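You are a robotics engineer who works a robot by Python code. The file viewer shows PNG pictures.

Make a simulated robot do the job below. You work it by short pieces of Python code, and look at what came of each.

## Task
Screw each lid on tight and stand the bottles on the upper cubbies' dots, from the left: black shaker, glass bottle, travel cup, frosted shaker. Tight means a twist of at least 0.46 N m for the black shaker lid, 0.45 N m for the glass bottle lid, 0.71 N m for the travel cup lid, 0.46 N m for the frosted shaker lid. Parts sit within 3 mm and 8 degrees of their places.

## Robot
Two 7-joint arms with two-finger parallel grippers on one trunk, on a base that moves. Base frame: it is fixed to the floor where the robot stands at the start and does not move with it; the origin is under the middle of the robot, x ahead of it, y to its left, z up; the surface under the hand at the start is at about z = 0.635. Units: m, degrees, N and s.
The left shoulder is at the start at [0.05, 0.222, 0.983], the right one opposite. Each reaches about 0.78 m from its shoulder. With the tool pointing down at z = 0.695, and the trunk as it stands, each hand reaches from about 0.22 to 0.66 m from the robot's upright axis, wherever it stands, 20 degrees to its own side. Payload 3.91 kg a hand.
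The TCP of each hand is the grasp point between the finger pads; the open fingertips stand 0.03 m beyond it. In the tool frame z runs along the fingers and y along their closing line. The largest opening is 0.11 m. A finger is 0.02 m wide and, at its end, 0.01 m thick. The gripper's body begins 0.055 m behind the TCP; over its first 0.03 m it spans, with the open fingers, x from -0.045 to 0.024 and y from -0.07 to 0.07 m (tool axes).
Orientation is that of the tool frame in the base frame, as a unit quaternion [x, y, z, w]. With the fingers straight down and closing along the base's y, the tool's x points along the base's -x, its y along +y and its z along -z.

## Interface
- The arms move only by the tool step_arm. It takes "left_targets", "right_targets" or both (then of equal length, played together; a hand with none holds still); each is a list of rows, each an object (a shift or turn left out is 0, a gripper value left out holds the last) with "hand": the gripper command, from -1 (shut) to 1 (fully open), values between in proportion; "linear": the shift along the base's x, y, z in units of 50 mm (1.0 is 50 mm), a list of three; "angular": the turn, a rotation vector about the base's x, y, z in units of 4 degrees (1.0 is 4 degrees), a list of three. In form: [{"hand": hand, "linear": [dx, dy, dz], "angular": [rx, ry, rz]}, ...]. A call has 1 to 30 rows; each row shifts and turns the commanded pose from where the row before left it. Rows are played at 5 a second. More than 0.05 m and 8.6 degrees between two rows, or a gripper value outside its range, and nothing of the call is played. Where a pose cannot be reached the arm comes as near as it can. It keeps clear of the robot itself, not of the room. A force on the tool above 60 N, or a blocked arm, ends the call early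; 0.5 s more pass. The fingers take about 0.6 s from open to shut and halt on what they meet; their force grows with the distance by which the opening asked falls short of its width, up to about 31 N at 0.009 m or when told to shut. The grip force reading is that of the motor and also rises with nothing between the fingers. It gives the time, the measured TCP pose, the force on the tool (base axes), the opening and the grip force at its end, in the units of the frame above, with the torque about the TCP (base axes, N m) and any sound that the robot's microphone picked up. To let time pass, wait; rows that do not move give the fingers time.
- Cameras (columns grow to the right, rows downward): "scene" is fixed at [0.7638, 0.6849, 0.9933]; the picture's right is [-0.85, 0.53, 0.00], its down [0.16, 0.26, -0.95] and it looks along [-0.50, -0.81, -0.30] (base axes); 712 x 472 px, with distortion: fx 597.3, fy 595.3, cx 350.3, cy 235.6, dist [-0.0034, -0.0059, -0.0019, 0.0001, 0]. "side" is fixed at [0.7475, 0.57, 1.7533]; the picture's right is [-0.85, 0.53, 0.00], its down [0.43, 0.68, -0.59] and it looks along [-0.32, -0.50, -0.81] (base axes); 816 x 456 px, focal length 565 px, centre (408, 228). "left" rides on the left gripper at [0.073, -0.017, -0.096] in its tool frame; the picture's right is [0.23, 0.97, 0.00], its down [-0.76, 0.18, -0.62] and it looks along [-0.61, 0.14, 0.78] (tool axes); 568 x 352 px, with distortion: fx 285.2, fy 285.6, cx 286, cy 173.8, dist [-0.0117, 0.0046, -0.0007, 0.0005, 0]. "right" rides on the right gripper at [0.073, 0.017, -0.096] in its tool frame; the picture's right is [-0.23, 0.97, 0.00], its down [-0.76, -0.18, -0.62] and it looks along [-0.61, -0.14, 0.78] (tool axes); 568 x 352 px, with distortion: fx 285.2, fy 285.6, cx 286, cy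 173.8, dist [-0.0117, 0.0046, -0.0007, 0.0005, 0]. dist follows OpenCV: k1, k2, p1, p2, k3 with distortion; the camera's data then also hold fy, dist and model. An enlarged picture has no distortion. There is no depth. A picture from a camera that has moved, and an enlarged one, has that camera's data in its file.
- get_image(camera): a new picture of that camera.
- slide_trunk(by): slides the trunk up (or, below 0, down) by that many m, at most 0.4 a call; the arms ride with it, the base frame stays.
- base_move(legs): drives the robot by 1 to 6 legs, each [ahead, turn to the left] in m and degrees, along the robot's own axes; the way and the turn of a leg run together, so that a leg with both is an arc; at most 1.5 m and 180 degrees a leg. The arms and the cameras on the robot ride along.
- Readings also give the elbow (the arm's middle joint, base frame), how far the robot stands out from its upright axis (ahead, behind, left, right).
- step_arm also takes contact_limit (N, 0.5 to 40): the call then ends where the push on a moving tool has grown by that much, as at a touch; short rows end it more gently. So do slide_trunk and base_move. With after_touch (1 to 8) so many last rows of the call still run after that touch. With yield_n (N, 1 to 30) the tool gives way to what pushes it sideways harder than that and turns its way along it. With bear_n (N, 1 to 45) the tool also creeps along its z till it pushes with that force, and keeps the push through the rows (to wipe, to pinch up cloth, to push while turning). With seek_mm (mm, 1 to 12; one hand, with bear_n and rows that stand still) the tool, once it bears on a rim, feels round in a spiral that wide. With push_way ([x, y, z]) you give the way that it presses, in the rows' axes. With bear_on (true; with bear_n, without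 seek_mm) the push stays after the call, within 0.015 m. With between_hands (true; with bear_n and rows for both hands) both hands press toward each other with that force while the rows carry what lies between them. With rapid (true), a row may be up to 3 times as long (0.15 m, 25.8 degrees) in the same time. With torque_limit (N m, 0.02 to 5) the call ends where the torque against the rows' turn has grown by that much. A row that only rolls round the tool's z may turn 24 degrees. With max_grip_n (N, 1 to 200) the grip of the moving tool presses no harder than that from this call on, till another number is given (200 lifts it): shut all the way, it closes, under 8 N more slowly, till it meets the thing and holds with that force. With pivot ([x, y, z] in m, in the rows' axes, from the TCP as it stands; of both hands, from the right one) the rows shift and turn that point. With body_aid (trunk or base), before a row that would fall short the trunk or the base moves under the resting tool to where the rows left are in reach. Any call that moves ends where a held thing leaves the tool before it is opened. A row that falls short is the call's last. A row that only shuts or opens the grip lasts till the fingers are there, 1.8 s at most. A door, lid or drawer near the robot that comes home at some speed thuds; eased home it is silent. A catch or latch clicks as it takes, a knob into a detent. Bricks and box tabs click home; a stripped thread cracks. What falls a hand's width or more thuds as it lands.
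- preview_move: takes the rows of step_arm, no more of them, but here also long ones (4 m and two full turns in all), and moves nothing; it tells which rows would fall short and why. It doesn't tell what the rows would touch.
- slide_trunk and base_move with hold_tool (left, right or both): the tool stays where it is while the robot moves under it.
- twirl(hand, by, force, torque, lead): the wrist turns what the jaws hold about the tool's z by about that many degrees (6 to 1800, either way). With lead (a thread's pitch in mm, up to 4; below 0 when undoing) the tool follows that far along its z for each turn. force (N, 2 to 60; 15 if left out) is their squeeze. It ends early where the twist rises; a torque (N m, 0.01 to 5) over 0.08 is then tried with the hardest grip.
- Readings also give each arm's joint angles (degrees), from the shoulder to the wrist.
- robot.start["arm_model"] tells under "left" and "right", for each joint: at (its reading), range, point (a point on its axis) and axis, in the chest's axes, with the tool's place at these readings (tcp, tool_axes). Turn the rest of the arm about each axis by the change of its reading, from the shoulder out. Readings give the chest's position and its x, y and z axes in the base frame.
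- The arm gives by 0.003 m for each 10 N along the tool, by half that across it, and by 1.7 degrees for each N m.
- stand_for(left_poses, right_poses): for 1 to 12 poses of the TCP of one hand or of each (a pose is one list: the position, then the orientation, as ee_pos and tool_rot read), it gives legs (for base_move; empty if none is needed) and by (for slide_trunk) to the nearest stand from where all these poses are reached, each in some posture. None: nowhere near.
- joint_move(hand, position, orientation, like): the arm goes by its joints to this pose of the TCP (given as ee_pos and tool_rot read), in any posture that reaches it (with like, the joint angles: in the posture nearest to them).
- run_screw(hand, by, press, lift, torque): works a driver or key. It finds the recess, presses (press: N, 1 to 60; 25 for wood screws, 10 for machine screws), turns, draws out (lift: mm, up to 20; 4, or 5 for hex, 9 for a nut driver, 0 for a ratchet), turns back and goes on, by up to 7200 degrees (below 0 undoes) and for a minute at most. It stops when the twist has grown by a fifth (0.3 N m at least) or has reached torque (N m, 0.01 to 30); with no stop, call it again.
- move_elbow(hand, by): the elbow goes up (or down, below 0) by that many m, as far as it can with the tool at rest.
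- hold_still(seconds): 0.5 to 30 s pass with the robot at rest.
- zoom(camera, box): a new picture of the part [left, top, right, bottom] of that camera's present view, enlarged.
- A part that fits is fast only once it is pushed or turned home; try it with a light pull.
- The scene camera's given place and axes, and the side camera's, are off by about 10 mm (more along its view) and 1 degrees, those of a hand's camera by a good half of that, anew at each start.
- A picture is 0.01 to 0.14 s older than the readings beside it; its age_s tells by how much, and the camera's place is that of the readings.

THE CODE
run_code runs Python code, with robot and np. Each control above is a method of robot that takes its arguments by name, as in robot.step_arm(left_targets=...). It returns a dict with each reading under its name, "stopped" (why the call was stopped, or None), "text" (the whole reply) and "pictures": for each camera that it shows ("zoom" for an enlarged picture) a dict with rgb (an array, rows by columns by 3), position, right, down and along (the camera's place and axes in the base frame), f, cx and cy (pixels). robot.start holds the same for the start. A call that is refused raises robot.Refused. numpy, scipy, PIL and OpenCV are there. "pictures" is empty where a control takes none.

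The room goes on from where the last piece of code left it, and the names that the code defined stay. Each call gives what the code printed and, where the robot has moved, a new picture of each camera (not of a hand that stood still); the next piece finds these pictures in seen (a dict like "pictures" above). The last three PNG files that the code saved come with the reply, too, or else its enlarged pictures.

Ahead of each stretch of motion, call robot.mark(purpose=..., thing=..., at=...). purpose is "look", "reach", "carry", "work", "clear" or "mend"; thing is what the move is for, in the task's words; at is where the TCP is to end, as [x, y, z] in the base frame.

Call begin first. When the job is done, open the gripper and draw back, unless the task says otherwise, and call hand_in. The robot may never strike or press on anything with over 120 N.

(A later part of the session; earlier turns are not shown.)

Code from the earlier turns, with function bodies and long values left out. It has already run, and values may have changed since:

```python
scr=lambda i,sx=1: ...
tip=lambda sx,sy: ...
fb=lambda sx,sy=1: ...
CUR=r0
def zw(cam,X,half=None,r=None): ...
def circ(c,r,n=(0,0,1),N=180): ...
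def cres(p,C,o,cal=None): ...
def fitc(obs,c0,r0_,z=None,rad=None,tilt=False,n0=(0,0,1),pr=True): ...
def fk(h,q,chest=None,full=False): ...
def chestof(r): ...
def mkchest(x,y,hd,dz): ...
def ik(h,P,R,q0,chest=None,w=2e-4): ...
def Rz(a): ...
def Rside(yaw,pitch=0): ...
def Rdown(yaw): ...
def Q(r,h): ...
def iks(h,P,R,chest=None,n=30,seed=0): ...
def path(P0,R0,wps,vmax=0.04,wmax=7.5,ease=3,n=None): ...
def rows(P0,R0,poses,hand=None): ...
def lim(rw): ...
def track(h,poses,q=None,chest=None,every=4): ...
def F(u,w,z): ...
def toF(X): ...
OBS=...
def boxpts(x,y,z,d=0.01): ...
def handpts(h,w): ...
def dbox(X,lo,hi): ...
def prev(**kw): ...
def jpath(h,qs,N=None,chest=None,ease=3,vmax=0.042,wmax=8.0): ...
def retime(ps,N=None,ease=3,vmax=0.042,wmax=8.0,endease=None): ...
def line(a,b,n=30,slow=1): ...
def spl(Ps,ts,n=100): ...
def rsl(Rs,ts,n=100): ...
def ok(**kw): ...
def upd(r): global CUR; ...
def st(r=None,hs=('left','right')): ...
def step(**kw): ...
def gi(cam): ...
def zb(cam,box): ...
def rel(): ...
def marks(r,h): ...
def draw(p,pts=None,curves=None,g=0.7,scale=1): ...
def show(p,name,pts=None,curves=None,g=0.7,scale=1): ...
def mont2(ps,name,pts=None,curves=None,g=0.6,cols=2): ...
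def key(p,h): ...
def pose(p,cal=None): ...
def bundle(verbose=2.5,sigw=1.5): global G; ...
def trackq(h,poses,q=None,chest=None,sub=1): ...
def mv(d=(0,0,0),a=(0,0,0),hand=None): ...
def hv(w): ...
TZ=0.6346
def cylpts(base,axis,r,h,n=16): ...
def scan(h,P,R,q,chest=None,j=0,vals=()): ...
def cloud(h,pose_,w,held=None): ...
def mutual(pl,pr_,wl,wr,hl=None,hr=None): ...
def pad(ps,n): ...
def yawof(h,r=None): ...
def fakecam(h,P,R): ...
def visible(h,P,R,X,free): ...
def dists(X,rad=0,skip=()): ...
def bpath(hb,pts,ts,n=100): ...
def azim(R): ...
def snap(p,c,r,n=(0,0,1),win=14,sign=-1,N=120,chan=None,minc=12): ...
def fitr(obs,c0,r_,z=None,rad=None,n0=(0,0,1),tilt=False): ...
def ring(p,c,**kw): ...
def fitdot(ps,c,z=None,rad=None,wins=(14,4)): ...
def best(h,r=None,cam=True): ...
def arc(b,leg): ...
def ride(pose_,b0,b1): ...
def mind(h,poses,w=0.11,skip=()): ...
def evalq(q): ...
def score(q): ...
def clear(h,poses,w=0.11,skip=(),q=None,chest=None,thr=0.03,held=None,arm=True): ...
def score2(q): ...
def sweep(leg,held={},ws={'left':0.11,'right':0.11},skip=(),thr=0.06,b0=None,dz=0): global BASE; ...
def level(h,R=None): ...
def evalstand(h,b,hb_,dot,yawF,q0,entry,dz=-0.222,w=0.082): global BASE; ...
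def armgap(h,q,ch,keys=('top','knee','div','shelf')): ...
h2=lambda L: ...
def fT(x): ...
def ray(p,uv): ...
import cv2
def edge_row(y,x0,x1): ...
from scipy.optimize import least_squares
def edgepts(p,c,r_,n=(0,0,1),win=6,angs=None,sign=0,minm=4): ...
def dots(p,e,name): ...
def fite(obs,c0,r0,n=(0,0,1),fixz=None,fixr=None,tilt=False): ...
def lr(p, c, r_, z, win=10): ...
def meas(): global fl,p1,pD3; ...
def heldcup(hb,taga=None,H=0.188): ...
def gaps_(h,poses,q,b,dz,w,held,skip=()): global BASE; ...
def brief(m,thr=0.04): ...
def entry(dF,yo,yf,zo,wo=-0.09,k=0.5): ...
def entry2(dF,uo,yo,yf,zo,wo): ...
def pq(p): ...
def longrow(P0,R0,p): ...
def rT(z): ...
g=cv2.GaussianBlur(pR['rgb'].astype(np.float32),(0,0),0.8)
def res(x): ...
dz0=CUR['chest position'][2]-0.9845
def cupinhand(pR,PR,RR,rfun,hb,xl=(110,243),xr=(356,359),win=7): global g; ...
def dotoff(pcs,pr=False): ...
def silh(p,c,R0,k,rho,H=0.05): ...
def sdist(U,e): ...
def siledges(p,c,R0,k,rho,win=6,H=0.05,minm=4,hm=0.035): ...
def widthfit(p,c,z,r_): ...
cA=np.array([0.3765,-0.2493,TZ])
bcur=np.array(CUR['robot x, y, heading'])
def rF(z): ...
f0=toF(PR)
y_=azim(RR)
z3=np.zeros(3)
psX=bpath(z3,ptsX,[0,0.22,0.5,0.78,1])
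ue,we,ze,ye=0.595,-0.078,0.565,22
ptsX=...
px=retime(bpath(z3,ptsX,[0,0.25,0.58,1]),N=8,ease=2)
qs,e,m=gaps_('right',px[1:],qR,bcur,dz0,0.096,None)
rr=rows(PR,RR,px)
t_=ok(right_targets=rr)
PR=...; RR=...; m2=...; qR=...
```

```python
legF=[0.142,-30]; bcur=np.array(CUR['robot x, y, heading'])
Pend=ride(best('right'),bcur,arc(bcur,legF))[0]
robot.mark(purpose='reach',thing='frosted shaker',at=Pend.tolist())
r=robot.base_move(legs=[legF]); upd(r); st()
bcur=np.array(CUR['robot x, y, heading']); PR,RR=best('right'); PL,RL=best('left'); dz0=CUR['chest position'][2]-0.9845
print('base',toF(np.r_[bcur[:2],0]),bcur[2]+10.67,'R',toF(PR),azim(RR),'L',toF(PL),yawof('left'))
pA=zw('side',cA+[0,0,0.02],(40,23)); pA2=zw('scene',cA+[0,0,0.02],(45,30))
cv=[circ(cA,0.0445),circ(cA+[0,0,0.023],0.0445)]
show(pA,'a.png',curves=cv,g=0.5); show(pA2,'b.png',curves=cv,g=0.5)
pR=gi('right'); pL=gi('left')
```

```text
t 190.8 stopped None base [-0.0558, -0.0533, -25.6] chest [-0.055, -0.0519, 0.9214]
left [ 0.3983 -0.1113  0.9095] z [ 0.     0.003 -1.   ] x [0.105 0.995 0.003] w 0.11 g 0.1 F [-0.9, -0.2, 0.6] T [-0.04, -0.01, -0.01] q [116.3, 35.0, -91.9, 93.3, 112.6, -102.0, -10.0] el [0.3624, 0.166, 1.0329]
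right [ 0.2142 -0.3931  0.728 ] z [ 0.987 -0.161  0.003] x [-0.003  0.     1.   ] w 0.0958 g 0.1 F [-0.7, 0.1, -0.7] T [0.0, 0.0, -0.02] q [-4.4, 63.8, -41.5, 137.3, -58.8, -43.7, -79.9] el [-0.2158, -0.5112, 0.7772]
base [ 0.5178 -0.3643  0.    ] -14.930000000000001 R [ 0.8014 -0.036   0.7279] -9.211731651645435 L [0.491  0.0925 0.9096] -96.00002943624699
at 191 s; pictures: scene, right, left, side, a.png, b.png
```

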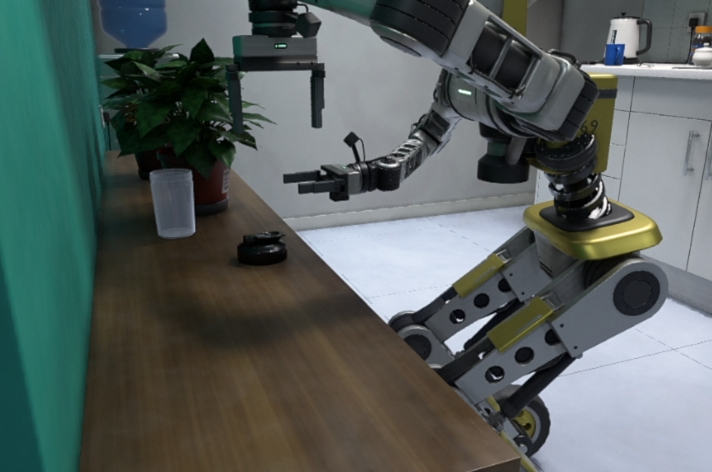

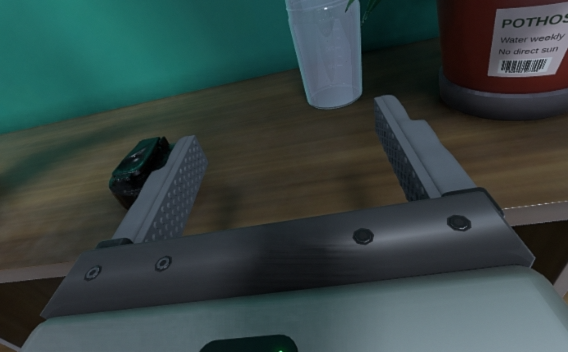

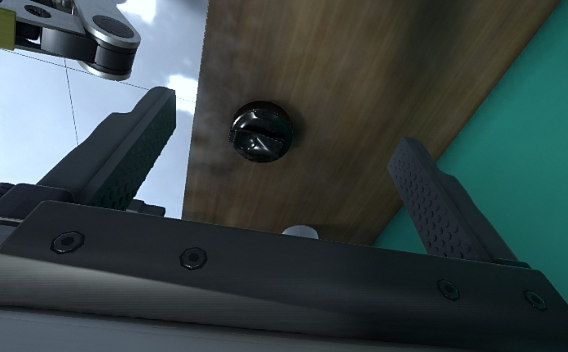

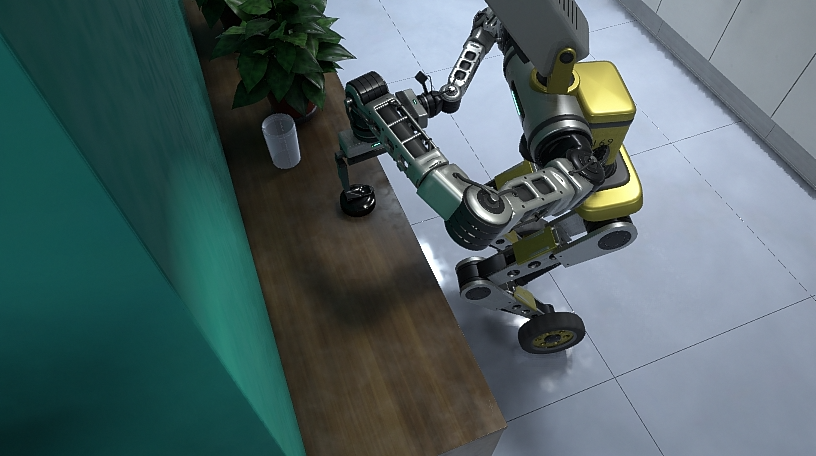

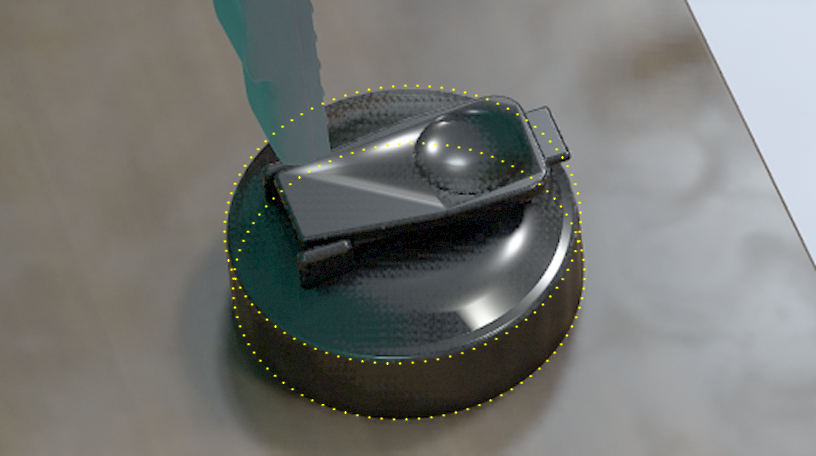

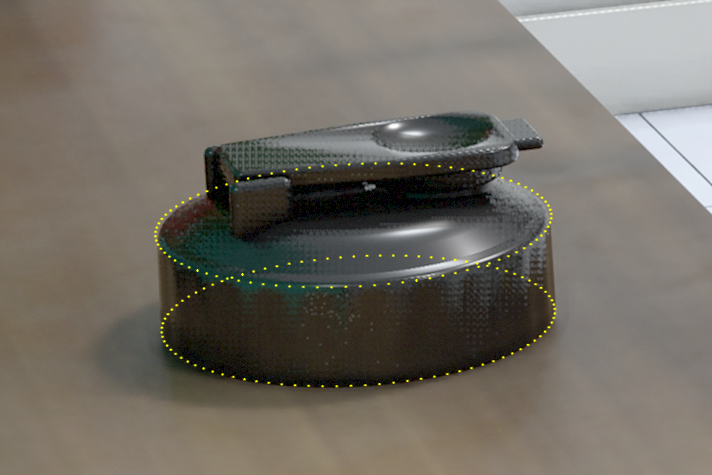

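```python
gA=cA+[0,0,0.0335]; RgA=Rdown(-11); yl=yawof('left')
Ps=[PL,np.array([0.388,-0.185,0.85]),np.array([0.378,-0.238,0.775]),gA+[0,0,0.05],gA]
ts=[0,0.3,0.6,0.8,1]
psL=list(zip(spl(Ps,ts),rsl([RL,RgA,RgA],[0,0.72,1])))
pl=retime(psL,N=16)
clear('left',pl,thr=0.04)
mutual(pl,[(PR,RR)]*len(pl),0.11,0.096)
rl=rows(PL,RL,pl,1); t_=ok(left_targets=rl); print(lim(rl),t_,np.round(trackq('left',pl)[-1]))
```

```text
left clear: [('finger', 'top', 0.003, 15), ('finger', 'lidA', 0.009, 13), ('finger', 'div', 0.018, 15)]
mutual [0.27  0.254 0.23  0.206 0.184 0.164 0.145 0.129 0.114 0.103 0.099 0.098 0.101 0.091 0.08  0.076]
(16, np.float64(0.0355), np.float64(7.26)) every row is in reach [  97.    9. -112.   78.  101.  -71.   81.    0.    0.]
at 191 s; pictures: scene, side
```

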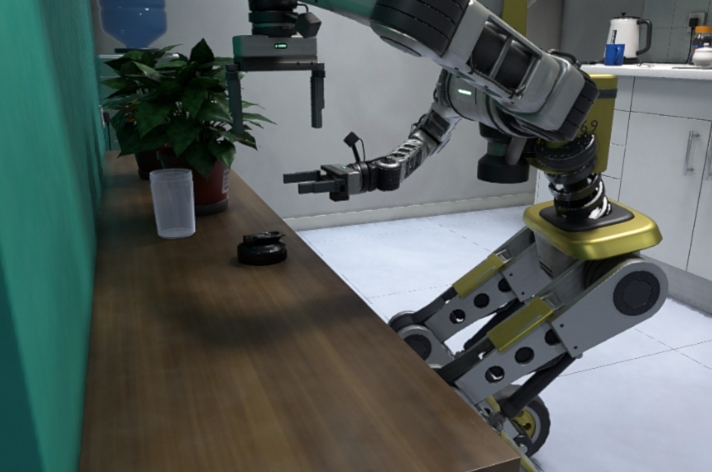

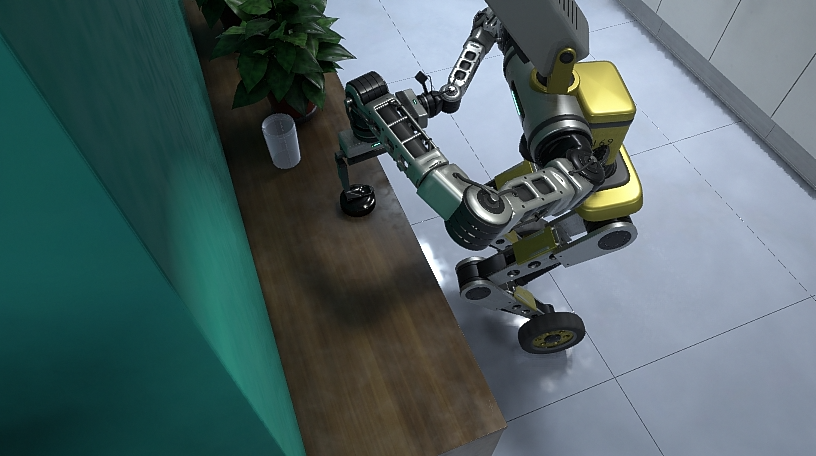

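```python
gA=cA+[0,0,0.0348]; Ps[-1]=gA
pl=retime(list(zip(spl(Ps,ts),rsl([RL,RgA,RgA],[0,0.72,1]))),N=16)
robot.mark(purpose='reach',thing='frosted shaker lid',at=gA.tolist())
r=step(left_targets=rows(PL,RL,pl,1))
PL,RL=best('left'); print('lid in tool',RL.T@(cA-PL))
pL=gi('left'); show(pL,'a.png',curves=cv,g=0.5,scale=2)
```

```text
t 194.5 stopped None base [-0.0555, -0.0534, -25.6] chest [-0.0547, -0.0521, 0.9217]
left [ 0.3762 -0.2491  0.6698] z [-0.002  0.    -1.   ] x [-0.981  0.193  0.002] w 0.11 g 0.0 F [0.8, -0.6, -0.4] T [0.01, -0.01, 0.0] q [96.5, 9.6, -111.5, 79.0, 100.7, -71.4, 81.0] el [0.3683, 0.0257, 0.9474]
right [ 0.2143 -0.3934  0.7283] z [ 0.987 -0.161  0.003] x [-0.003  0.     1.   ] w 0.0958 g 0.2 F [-0.9, 0.2, -0.3] T [0.0, 0.02, -0.01] q [-4.4, 63.8, -41.5, 137.2, -58.9, -43.7, -79.9] el [-0.2158, -0.5112, 0.7772]
  * left joints allow a turn about the tool's z of [250.0, -90.0]
lid in tool [-0.0008 -0.0003  0.0348]
at 194 s; pictures: scene, right, left, side, a.png
```

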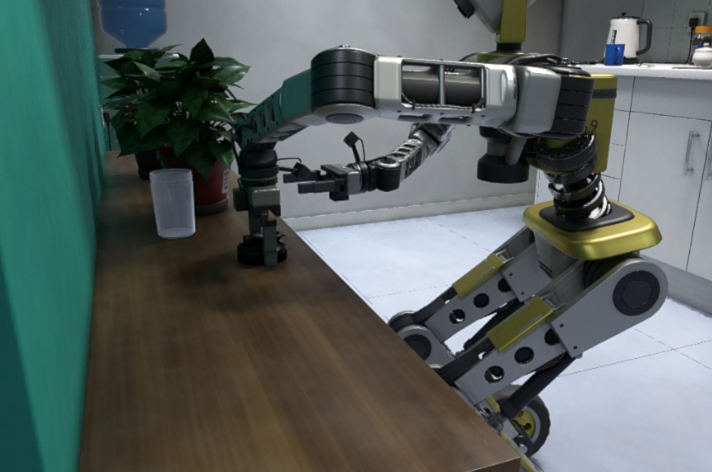

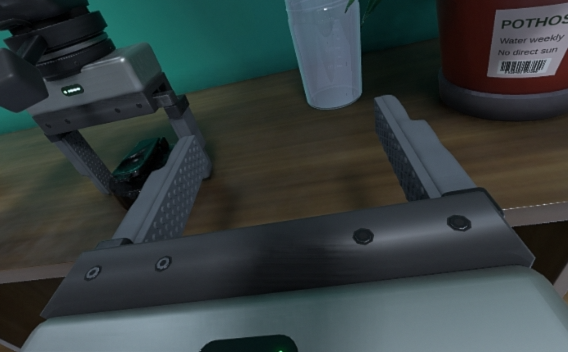

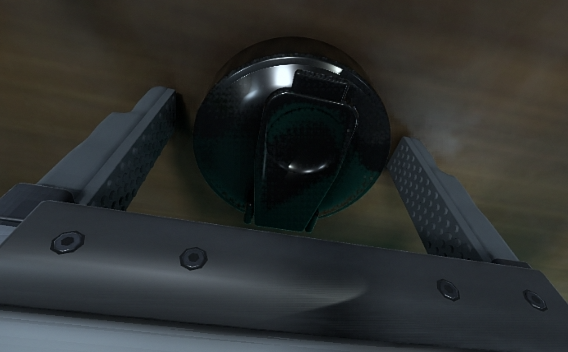

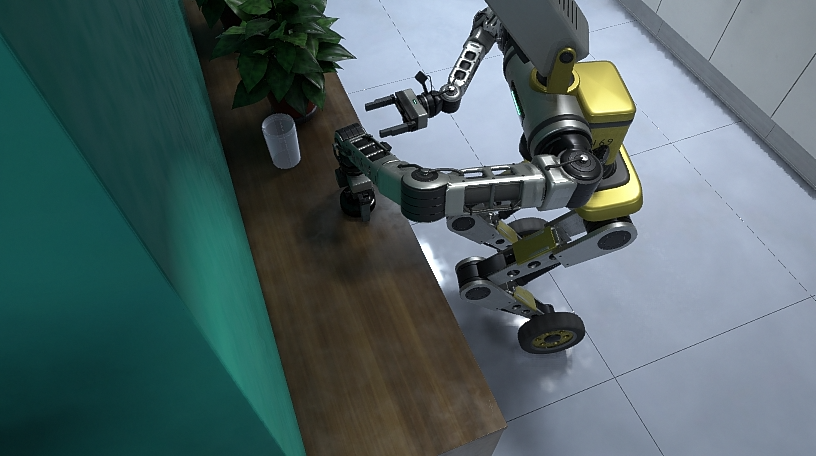

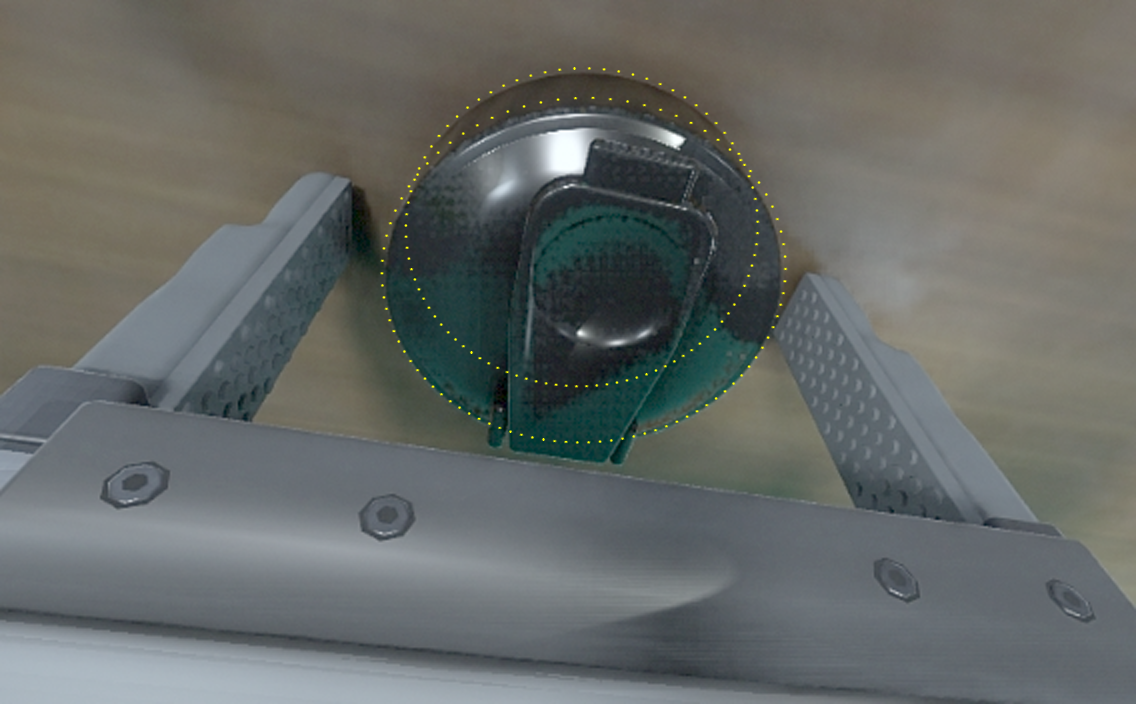

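```python
r=step(left_targets=[mv(RL@np.array([-0.001,-0.0002,0.0005]),hand=hv(0.097)),{'hand':-1}])
PL,RL=best('left'); PR,RR=best('right'); hlA=np.array([0,0,(RL.T@(cA-PL))[2]]); print(RL.T@(cA-PL))
qR=np.array(Q(CUR,'right')); qL=np.array(Q(CUR,'left')); ch=chestof(CUR)
hbF=np.array([-0.066,0,0.013])
for u,w in ((0.62,0.07),(0.66,0.07),(0.66,0.09),(0.70,0.08)):
    c=F(u,w,TZ)
    for yaw in (-40,-10):
        Rr=Rside(yaw); q,e1,e2=ik('right',c-Rr@hbF,Rr,np.array([20,10,-70,105,-60,-80,-100.]),ch); print((u,w),yaw,np.round(q),round(e1,4))
    q,e1,e2=ik('left',np.r_[c[:2],0.79],Rdown(68),np.array([105,15,-95,85,105,-90,160.]),ch); print('   L',np.round(c,3),np.round(q),round(e1,4))
```

```text
t 195.4 stopped None base [-0.0555, -0.0534, -25.6] chest [-0.0547, -0.0521, 0.9217]
left [ 0.3774 -0.2492  0.6692] z [ 0.  0. -1.] x [-0.981  0.193  0.   ] w 0.0883 g 31.3 F [0.9, 0.1, 0.2] T [0.0, 0.01, -0.01] q [96.3, 9.5, -111.4, 78.5, 100.7, -71.5, 80.6] el [0.3683, 0.0251, 0.9464]
right [ 0.2143 -0.3934  0.7282] z [ 0.987 -0.162  0.004] x [-0.004 -0.001  1.   ] w 0.0958 g 0.1 F [0.0, -0.4, 0.5] T [-0.05, 0.01, 0.01] q [-4.4, 63.8, -41.5, 137.2, -58.9, -43.7, -79.9] el [-0.2158, -0.5112, 0.7772]
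  * left joints allow a turn about the tool's z of [250.0, -90.0]
[ 0.0005 -0.0005  0.034 ]
(0.62, 0.07) -40 [  22.    1.  -71.   99.  -68.  -89. -104.] 0.0
(0.62, 0.07) -10 [  26.   23.  -73.  115.  -53.  -62. -101.] 0.0
   L [ 0.352 -0.234  0.635] [103.  15. -97.  87. 103. -88. 165.] 0.0
(0.66, 0.07) -40 [  22.    8.  -68.  104.  -65.  -87. -104.] 0.0
(0.66, 0.07) -10 [ 26.  30. -71. 118. -52. -59. -98.] 0.0
   L [ 0.345 -0.273  0.635] [103.   7. -96.  78. 103. -88. 164.] 0.0
(0.66, 0.09) -40 [  24.    6.  -67.  101.  -64.  -85. -103.] 0.0
(0.66, 0.09) -10 [ 28.  28. -70. 114. -50. -57. -98.] 0.0
   L [ 0.364 -0.277  0.635] [102.   6. -97.  73. 103. -88. 160.] 0.0
(0.7, 0.08) -40 [  23.   14.  -65.  107.  -62.  -84. -103.] 0.0
(0.7, 0.08) -10 [ 26.  36. -68. 118. -50. -54. -94.] 0.0
   L [ 0.347 -0.315  0.635] [102.  -2. -96.  65. 104. -89. 160.] 0.0
at 195 s; pictures: scene, right, left, side
```

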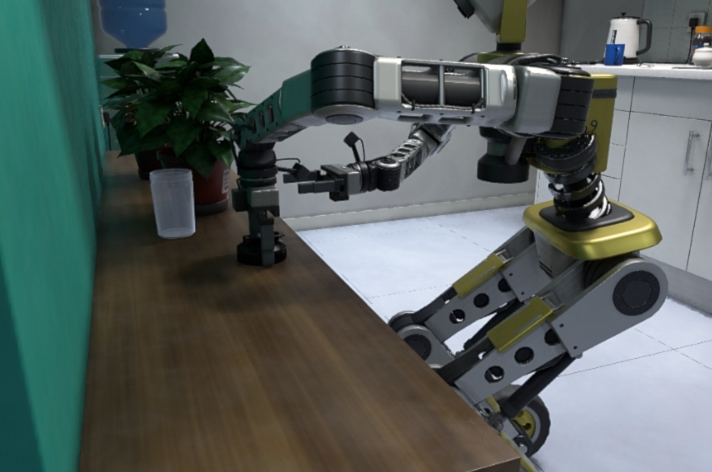

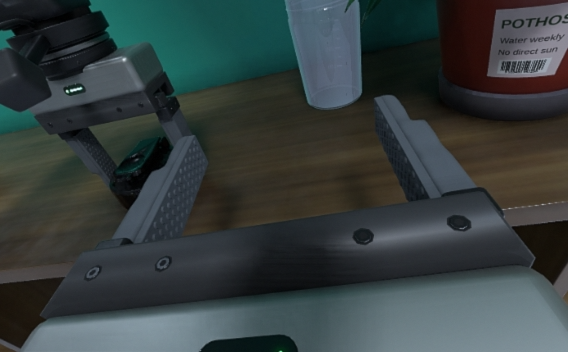

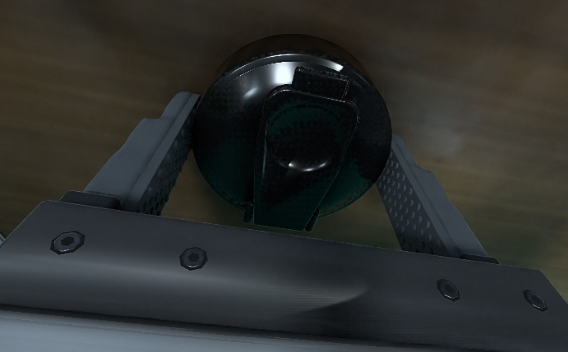

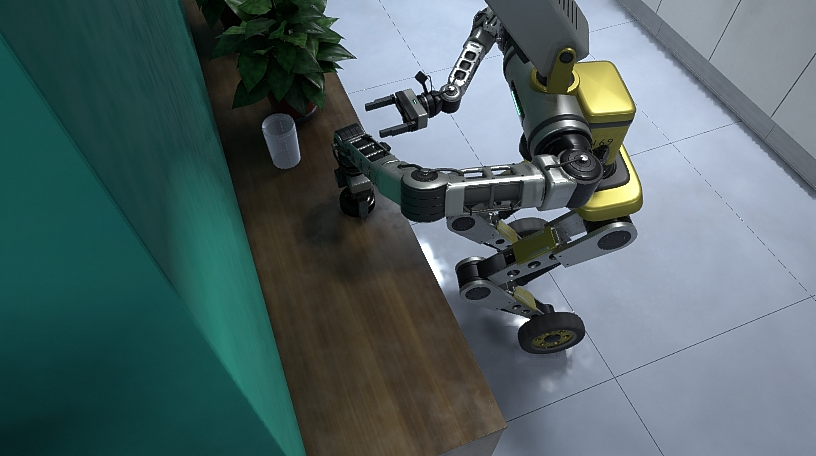

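```python
OBS.pop('lidA',None)
cWF=F(0.66,0.08,TZ)
cF=np.array([0.4646+0.0004,-0.4803-0.0001,TZ])
RgF=Rside(-48); gF=cF-RgF@hbF; dF_=RgF[:,2]
Ps=[PR,np.array([0.275,-0.372,0.722]),np.array([0.345,-0.368,0.708]),gF-0.075*dF_,gF]; ts=[0,0.25,0.52,0.73,1]
psR=list(zip(spl(Ps,ts),rsl([RR,Rside(-26),Rside(-44),RgF,RgF],ts)))
pr_=[(PR,RR)]*2+retime(psR,N=16,endease=4)
waitL=np.array([0.365,-0.215,0.875])
psL=list(zip(spl([PL,PL+[0,0.004,0.06],np.array([0.372,-0.222,0.81]),waitL],[0,0.3,0.68,1]),rsl([RL,RL,Rdown(70)],[0,0.05,1])))
pl=retime(psL,N=12,ease=1); pl=pl+[pl[-1]]*6
lidcA=cylpts(hlA,np.array([0,0,-1.]),0.045,0.045)
mutual(pl,pr_,0.088,0.096,lidcA,None)
clear('right',pr_,w=0.096,thr=0.05)
rl,rr=rows(PL,RL,pl),rows(PR,RR,pr_,hv(0.098))
print(lim(rl),lim(rr),ok(left_targets=rl,right_targets=rr))
pR=gi('right'); pz=zb('right',[270,0,450,112])
lv=np.array([[0.387,-0.497,0.732],[0.347,-0.47,0.755]])
show(pz,'a.png',curves=[circ(cF,rF(0)),circ(cF+[0,0,0.06],rF(0.06))]+[circ(x,0.002) for x in lv],scale=2)
```

```text
mutual [0.08  0.082 0.089 0.095 0.081 0.072 0.067 0.071 0.073 0.083 0.069 0.071 0.074 0.081 0.094 0.105 0.114 0.118]
right clear: [('finger', 'frost', 0.006, 15), ('fore', 'top', 0.012, 15), ('finger', 'plant', 0.017, 16), ('body', 'top', 0.019, 13), ('finger', 'leaf1', 0.019, 15), ('body', 'leaf1', 0.024, 17), ('body', 'frost', 0.025, 17), ('fore', 'div', 0.028, 13), ('body', 'plant', 0.032, 17), ('body', 'leaf2', 0.034, 17), ('body', 'div', 0.036, 11), ('finger', 'pot', 0.041, 17), ('cam', 'leaf2', 0.042, 17), ('finger', 'leaf2', 0.044, 16)]
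(18, np.float64(0.0193), np.float64(7.16)) (18, np.float64(0.0257), np.float64(4.89)) every row is in reach
at 195 s; pictures: scene, side, a.png
```

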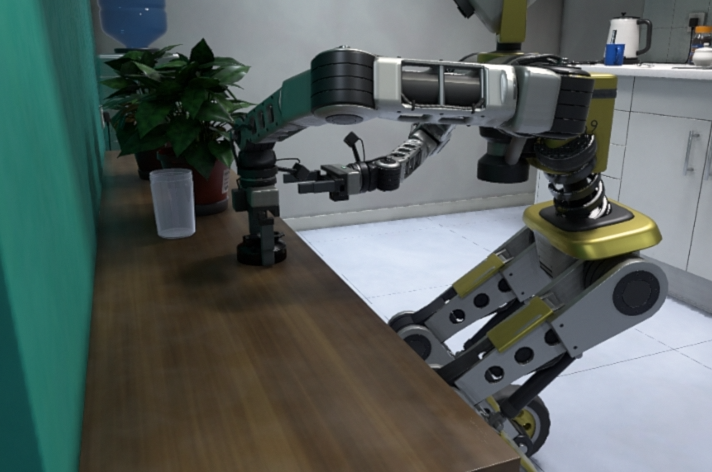

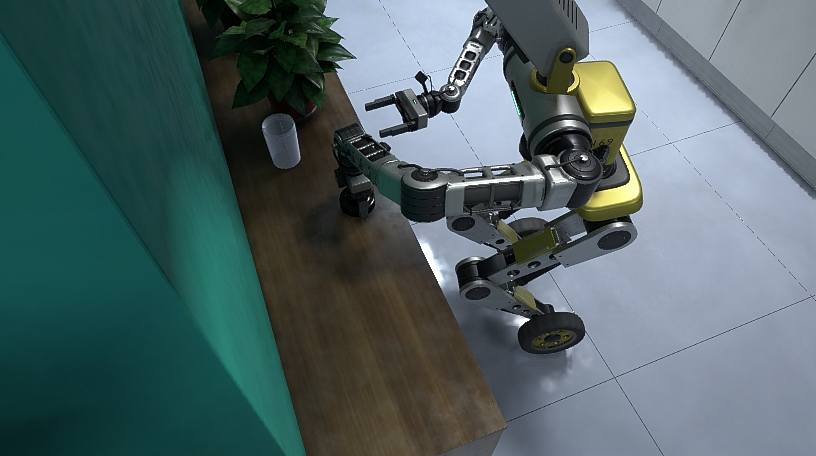

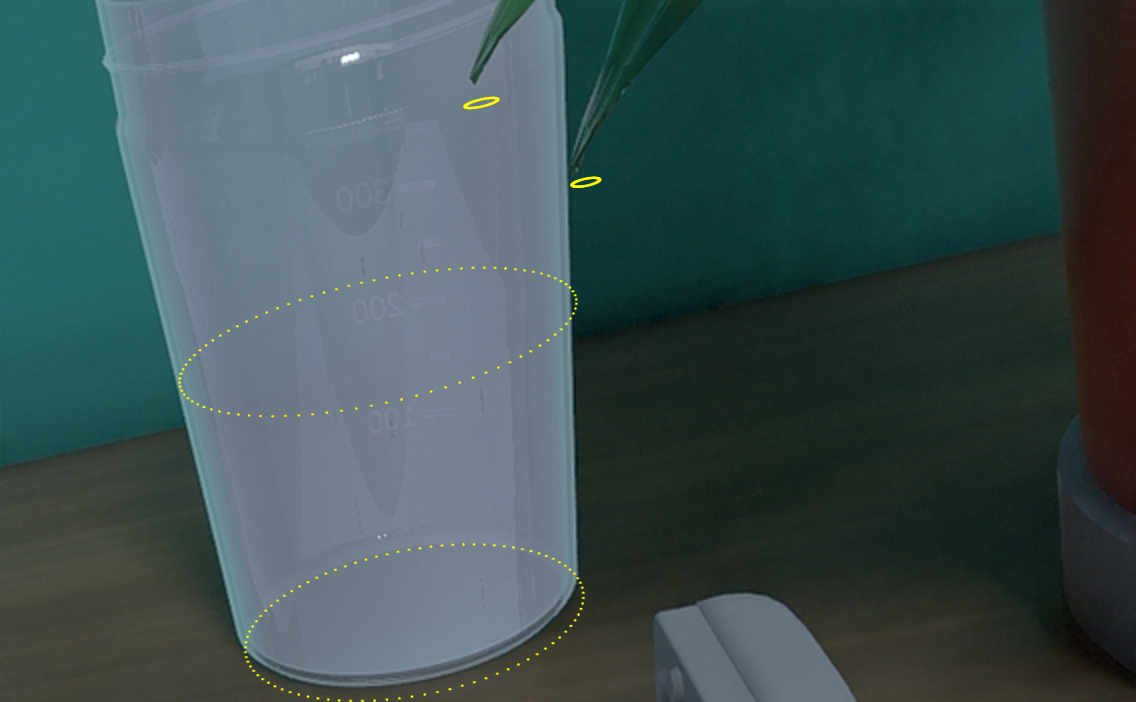

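```python
hbF=np.array([-0.069,0,0.013]); cF=np.array([0.465,-0.4797,TZ]); gF=cF-RgF@hbF
Ps=[PR,np.array([0.275,-0.372,0.724]),np.array([0.345,-0.368,0.712]),gF-0.075*dF_,gF]
psR=list(zip(spl(Ps,ts),rsl([RR,Rside(-26),Rside(-44),RgF,RgF],ts)))
pr_=[(PR,RR)]*2+retime(psR,N=16,endease=4)
qs,e,m=gaps_('right',pr_,qR,bcur,dz0,0.098,None); print(brief(m))
for q in qs[5::3]:
    pts=fk('right',q,mkchest(*bcur,dz0),True)[2]; print(np.round(q),np.round(toF(pts[3]),3),np.round(toF(pts[5]),3))
rr=rows(PR,RR,pr_,hv(0.098)); print(ok(left_targets=rl,right_targets=rr))
```

```text
[('hand', 'frost', 0.006), ('fore', 'top', 0.015), ('hand', 'plant', 0.016), ('hand', 'leaf1', 0.016), ('hand', 'top', 0.022), ('fore', 'div', 0.031), ('hand', 'leaf2', 0.033)]
[   6.   41.  -49.  131.  -52.  -59. -102.] [ 0.932 -0.383  0.689] [ 0.733 -0.177  0.725]
[  14.   21.  -51.  116.  -59.  -70. -108.] [ 0.855 -0.32   0.649] [ 0.672 -0.107  0.717]
[  23.   11.  -48.   97.  -61.  -72. -105.] [ 0.816 -0.262  0.654] [ 0.657 -0.027  0.706]
[  31.    9.  -45.   82.  -58.  -65. -100.] [ 0.819 -0.22   0.676] [0.695 0.039 0.704]
[ 36.   9. -43.  75. -57. -61. -97.] [ 0.823 -0.203  0.689] [0.717 0.065 0.704]
every row is in reach
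at 195 s; pictures: scene, side
```

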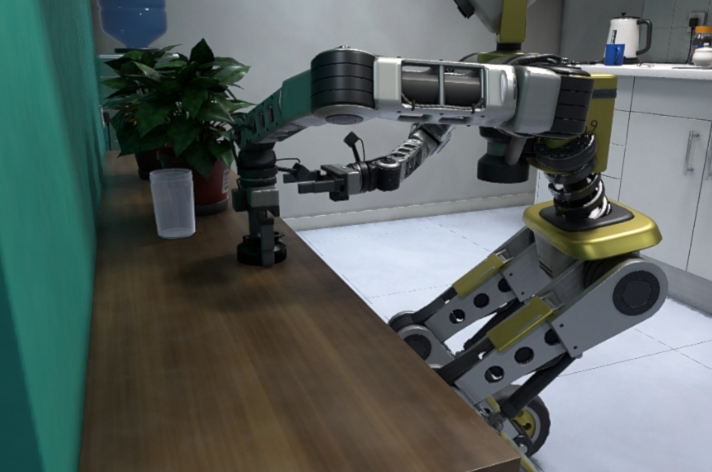

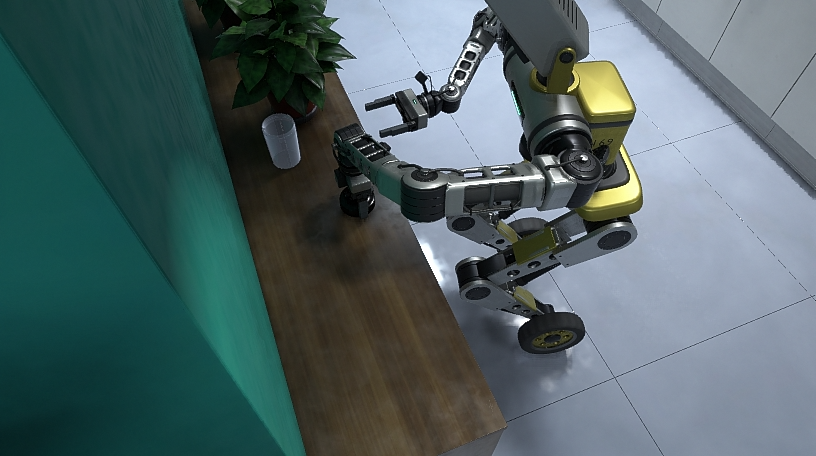

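```python
robot.mark(purpose='reach',thing='frosted shaker',at=gF.tolist())
r=step(left_targets=rl,right_targets=rr)
PR,RR=best('right'); PL,RL=best('left'); print('shaker in tool',RR.T@(cF-PR))
pR=gi('right'); show(pR,'a.png',curves=[circ(cF+[0,0,z],rF(z)) for z in (0.03,0.069,0.1)],scale=2)
pS=zw('scene',cF+[-0.03,0,0.07],(96,64)); show(pS,'b.png',scale=1)
```

```text
t 199.5 stopped None base [-0.0555, -0.0534, -25.6] chest [-0.0547, -0.0521, 0.9212]
left [ 0.3645 -0.2166  0.8742] z [ 0.002 -0.003 -1.   ] x [-0.341 -0.94   0.002] w 0.0883 g 31.0 F [-1.1, 0.1, -0.7] T [0.0, -0.01, 0.0] q [122.8, 15.1, -108.1, 83.7, 122.2, -85.9, 158.1] el [0.3357, 0.0716, 1.0742]
right [ 0.4579 -0.4696  0.7037] z [ 0.672 -0.741 -0.002] x [ 0.001 -0.002  1.   ] w 0.0977 g 0.0 F [0.8, -0.1, -0.5] T [0.0, 0.0, -0.03] q [35.0, 8.2, -42.4, 74.8, -57.5, -60.0, -98.0] el [0.0431, -0.3776, 0.6843]
  * left joints allow a turn about the tool's z of [330.0, -40.0]
  * right joints allow a turn about the tool's z of [260.0, -130.0]
shaker in tool [-0.069   0.001   0.0127]
at 199 s; pictures: scene, right, left, side, a.png, b.png
```

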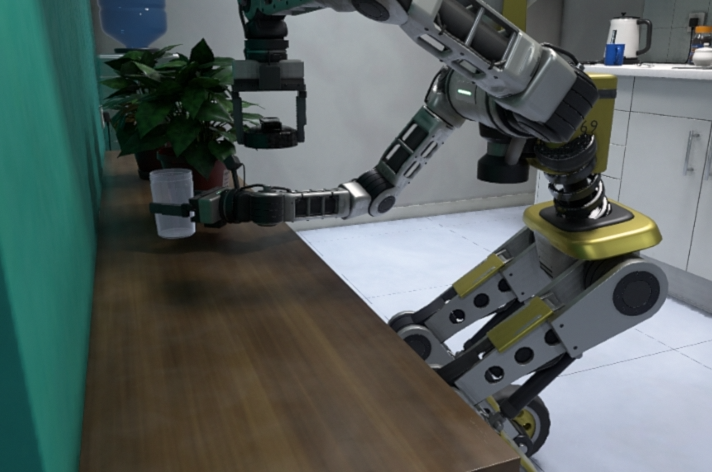

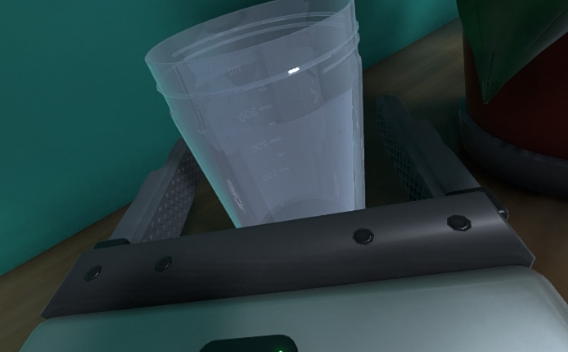

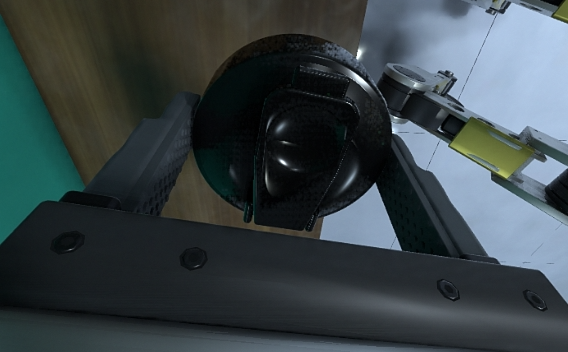

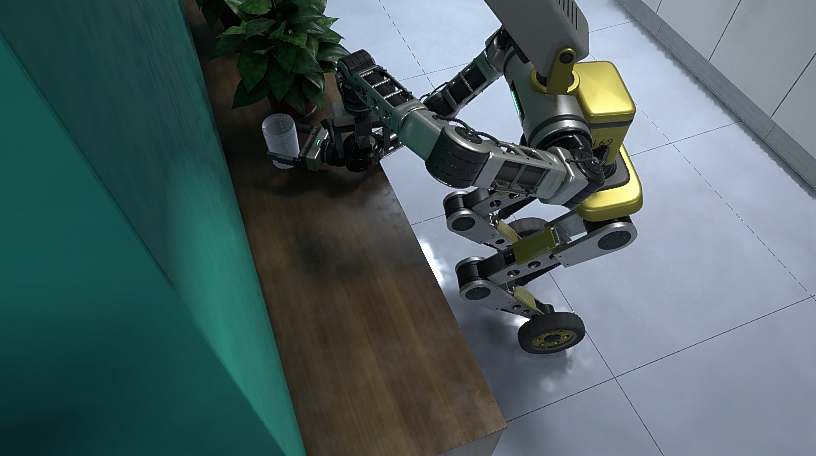

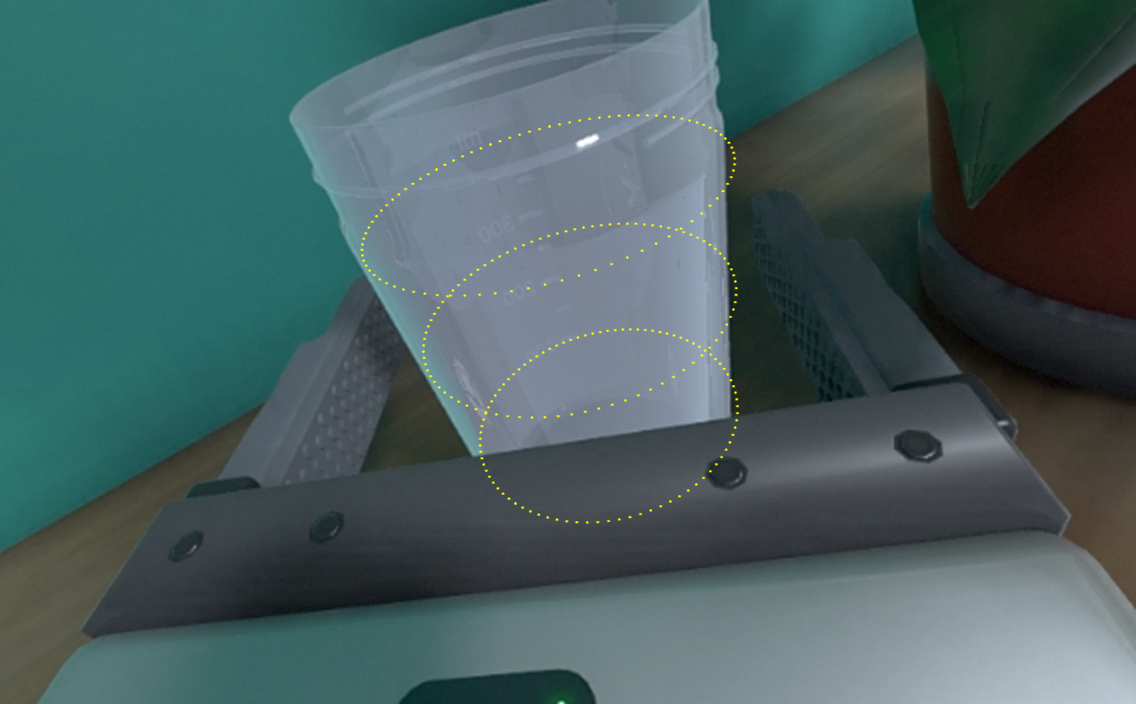

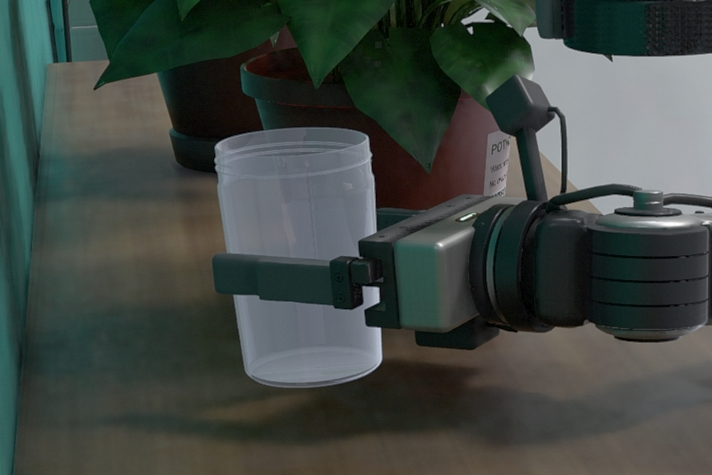

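```python
def inhandF(pR,hb,xl,xr,ys=range(122,208,4),win=6,fix=True):
    global g
    Pc,Rc=pR['tools']['right']
    g=cv2.GaussianBlur(pR['rgb'].astype(np.float32),(0,0),0.8); o=np.array(pR['position']); E=[]
    for y in ys:
        a=np.interp(y,[120,225],xl); b=np.interp(y,[120,225],xr)
        E.append((edge_row(y,int(a-win),int(a+win)),y)); E.append((edge_row(y,int(b-win),int(b+win)),y))
    def res(x):
        out=[]
        for uv in E:
            d=Rc.T@ray(pR,uv); oo=Rc.T@(o-Pc); c=np.array([x[0],x[1]])
            t=((c-oo[1:])@d[1:])/(d[1:]@d[1:]); X=oo+t*d
            out.append(np.linalg.norm(X[1:]-c)-rF(X[0]-hb[0]))
        return np.array(out)
    s=least_squares(res,[0,hb[2]],loss='soft_l1',f_scale=0.0002); print('in hand y,z',s.x,np.round(np.median(abs(res(s.x)))*1000,2)); return s.x
yz=inhandF(pR,hbF,(174,235),(363,365))
dr=RR[:,1]*yz[0]
assert abs(yz[0])<0.003
r=step(right_targets=[mv(dr,hand=hv(0.086)),{'hand':-1}]) if abs(yz[0])>0.0005 else step(right_targets=[{'hand':-1}])
pR=gi('right'); yz=inhandF(pR,hbF,(174,235),(363,365),win=8)
```

```text
in hand y,z [-0.0002  0.0132] 0.04
t 200.4 stopped None base [-0.0555, -0.0534, -25.6] chest [-0.0547, -0.0521, 0.9212]
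left [ 0.3646 -0.2167  0.8743] z [ 0.002 -0.003 -1.   ] x [-0.341 -0.94   0.002] w 0.0883 g 31.1 F [0.4, -0.6, 0.8] T [0.03, -0.01, 0.03] q [122.8, 15.1, -108.1, 83.7, 122.2, -85.9, 158.1] el [0.3357, 0.0716, 1.0742]
right [ 0.458  -0.4698  0.7037] z [ 0.672 -0.741 -0.002] x [ 0.001 -0.002  1.   ] w 0.0755 g 31.0 F [-0.3, 0.3, 0.2] T [0.01, 0.0, -0.01] q [35.0, 8.2, -42.3, 74.8, -57.4, -60.0, -98.0] el [0.0431, -0.3776, 0.6843]
  * left_mean force [-0.01, -0.24, -0.39]
  * right_mean force [-0.03, 0.36, -0.17]
  * right joints allow a turn about the tool's z of [260.0, -130.0]
in hand y,z [0.0002 0.0129] 0.03
at 200 s; pictures: scene, right, side
```

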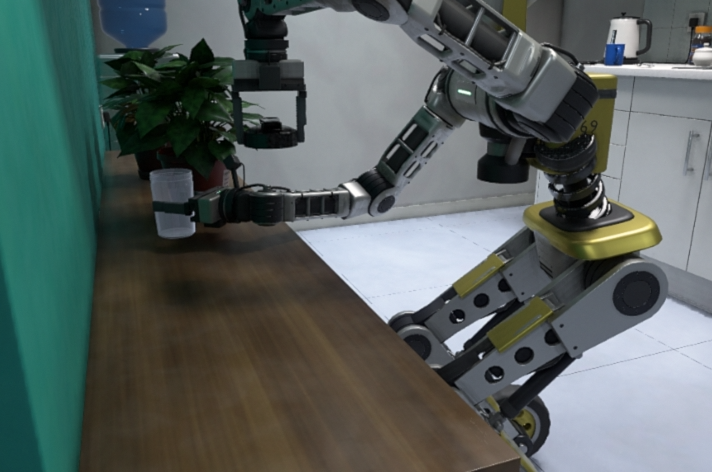

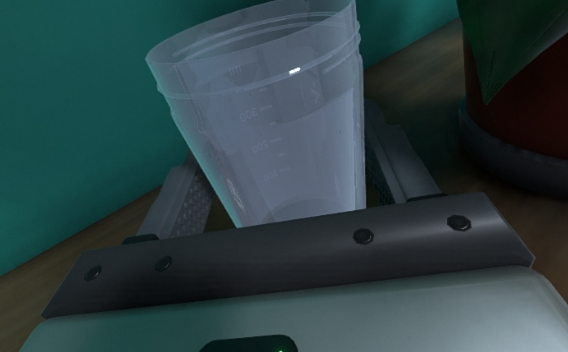

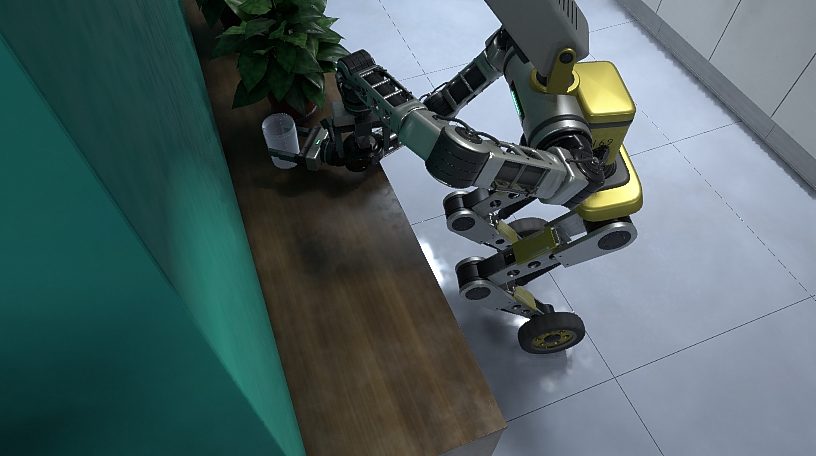

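```python
PR,RR=best('right'); PL,RL=best('left'); hbF=np.array([-0.069,0.0001,0.0129]); OBS.pop('frost',None)
f0=toF(PR+RR@hbF); fw=toF(cWF)
ptsR=[(f0[0],f0[1],f0[2],azim(RR)),(f0[0]-0.018,f0[1]-0.012,f0[2]+0.009,-48),(0.75,0.16,f0[2]+0.014,-46),(0.675,0.095,f0[2]+0.009,-42.5),(fw[0],fw[1],f0[2]+0.0005,-42)]
pr_=retime(bpath(hbF,ptsR,[0,0.12,0.5,0.88,1]),N=12,endease=4)
hovF=np.r_[cWF[:2],0.7613+0.010+hlA[2]]
psL=list(zip(spl([PL,np.array([0.359,-0.25,0.868]),hovF+[0,0.002,0.03],hovF],[0,0.4,0.75,1]),rsl([RL,Rdown(76)],[0,1])))
pl=[(PL,RL)]*7+retime(psL,N=8,ease=2); pr_=pr_+[pr_[-1]]*3
shk=cylpts(hbF,np.array([1.,0,0]),0.041,0.127)
mutual(pl,pr_,0.088,0.076,lidcA,shk)
qs,e,m=gaps_('right',pr_,np.array(Q(CUR,'right')),bcur,dz0,0.076,shk); print(np.round(qs[-1]),brief(m))
rl,rr=rows(PL,RL,pl),rows(PR,RR,pr_)
print(ok(left_targets=rl,right_targets=rr),np.round(trackq('left',pl)[-1]))
```

```text
mutual [0.108 0.094 0.074 0.054 0.041 0.033 0.03  0.027 0.029 0.035 0.044 0.046 0.03  0.017 0.011]
[  16.    2.  -60.  101.  -72.  -80. -108.] [('held', 'top', 0.0), ('held', 'plant', 0.008), ('hand', 'plant', 0.012), ('held', 'div', 0.015), ('fore', 'top', 0.017), ('hand', 'leaf1', 0.018), ('hand', 'top', 0.022), ('held', 'leaf1', 0.029), ('arm', 'trunk', 0.029), ('hand', 'leaf2', 0.031)]
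every row is in reach [ 115.    4. -112.   75.  120.  -79.  165.    0.    0.]
at 200 s; pictures: scene, side
```

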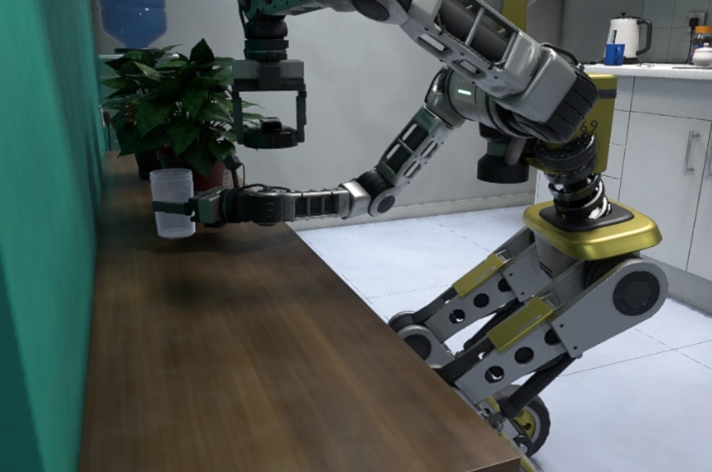

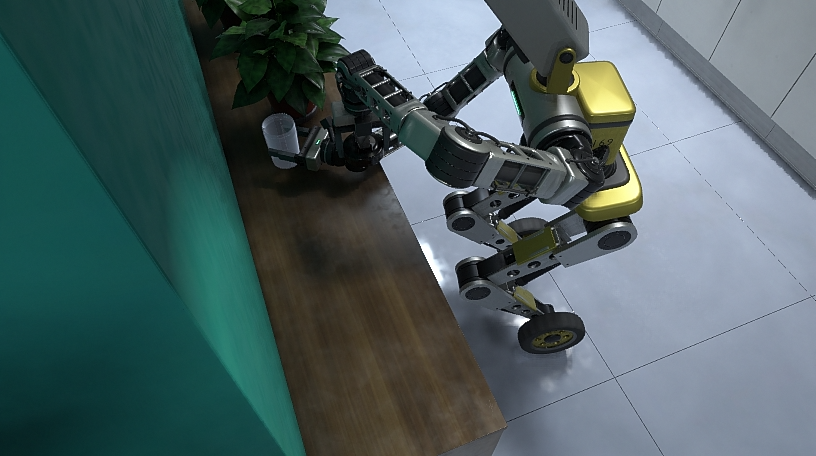

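```python
robot.mark(purpose='carry',thing='frosted shaker and frosted shaker lid',at=hovF.tolist())
r=step(left_targets=rl,right_targets=rr)
PL,RL=best('left'); PR,RR=best('right')
shb=PR+RR@hbF; lid=PL+RL@hlA; rimF=shb+RR[:,0]*0.1267
print('base',shb,'rim',rimF,'lid',lid)
p1=zw('scene',rimF+[0,0,0.005],(48,32)); pD3=zw('side',rimF,(40,23))
cv=[circ(rimF,0.0393),circ(lid,0.0445)]
show(p1,'a.png',curves=cv,scale=2); show(pD3,'b.png',curves=cv,g=0.5)
pr1=zb('right',[110,0,400,180]); show(pr1,'c.png',curves=cv,scale=2)
```

```text
t 203.8 stopped None base [-0.0555, -0.0534, -25.6] chest [-0.0546, -0.0521, 0.9215]
left [ 0.3547 -0.2767  0.8038] z [ 0.003  0.002 -1.   ] x [-0.243 -0.97  -0.003] w 0.0883 g 30.9 F [0.3, 0.6, 0.8] T [-0.01, 0.02, 0.02] q [115.4, 3.6, -112.4, 75.2, 120.3, -78.8, 165.1] el [0.3315, 0.0082, 1.0415]
right [ 0.3439 -0.2664  0.7051] z [ 0.737 -0.676  0.001] x [-0.002 -0.001  1.   ] w 0.0755 g 30.6 F [0.3, -0.3, -0.1] T [0.02, 0.05, 0.0] q [21.5, 4.7, -65.7, 101.5, -66.9, -86.9, -105.2] el [-0.0011, -0.3306, 0.6492]
  * left joints allow a turn about the tool's z of [340.0, -30.0]
  * right joints allow a turn about the tool's z of [0.0, -90.0]
base [ 0.354  -0.2756  0.6363] rim [ 0.3538 -0.2757  0.763 ] lid [ 0.3546 -0.2756  0.7701]
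at 204 s; pictures: scene, right, left, side, a.png, b.png, c.png
```

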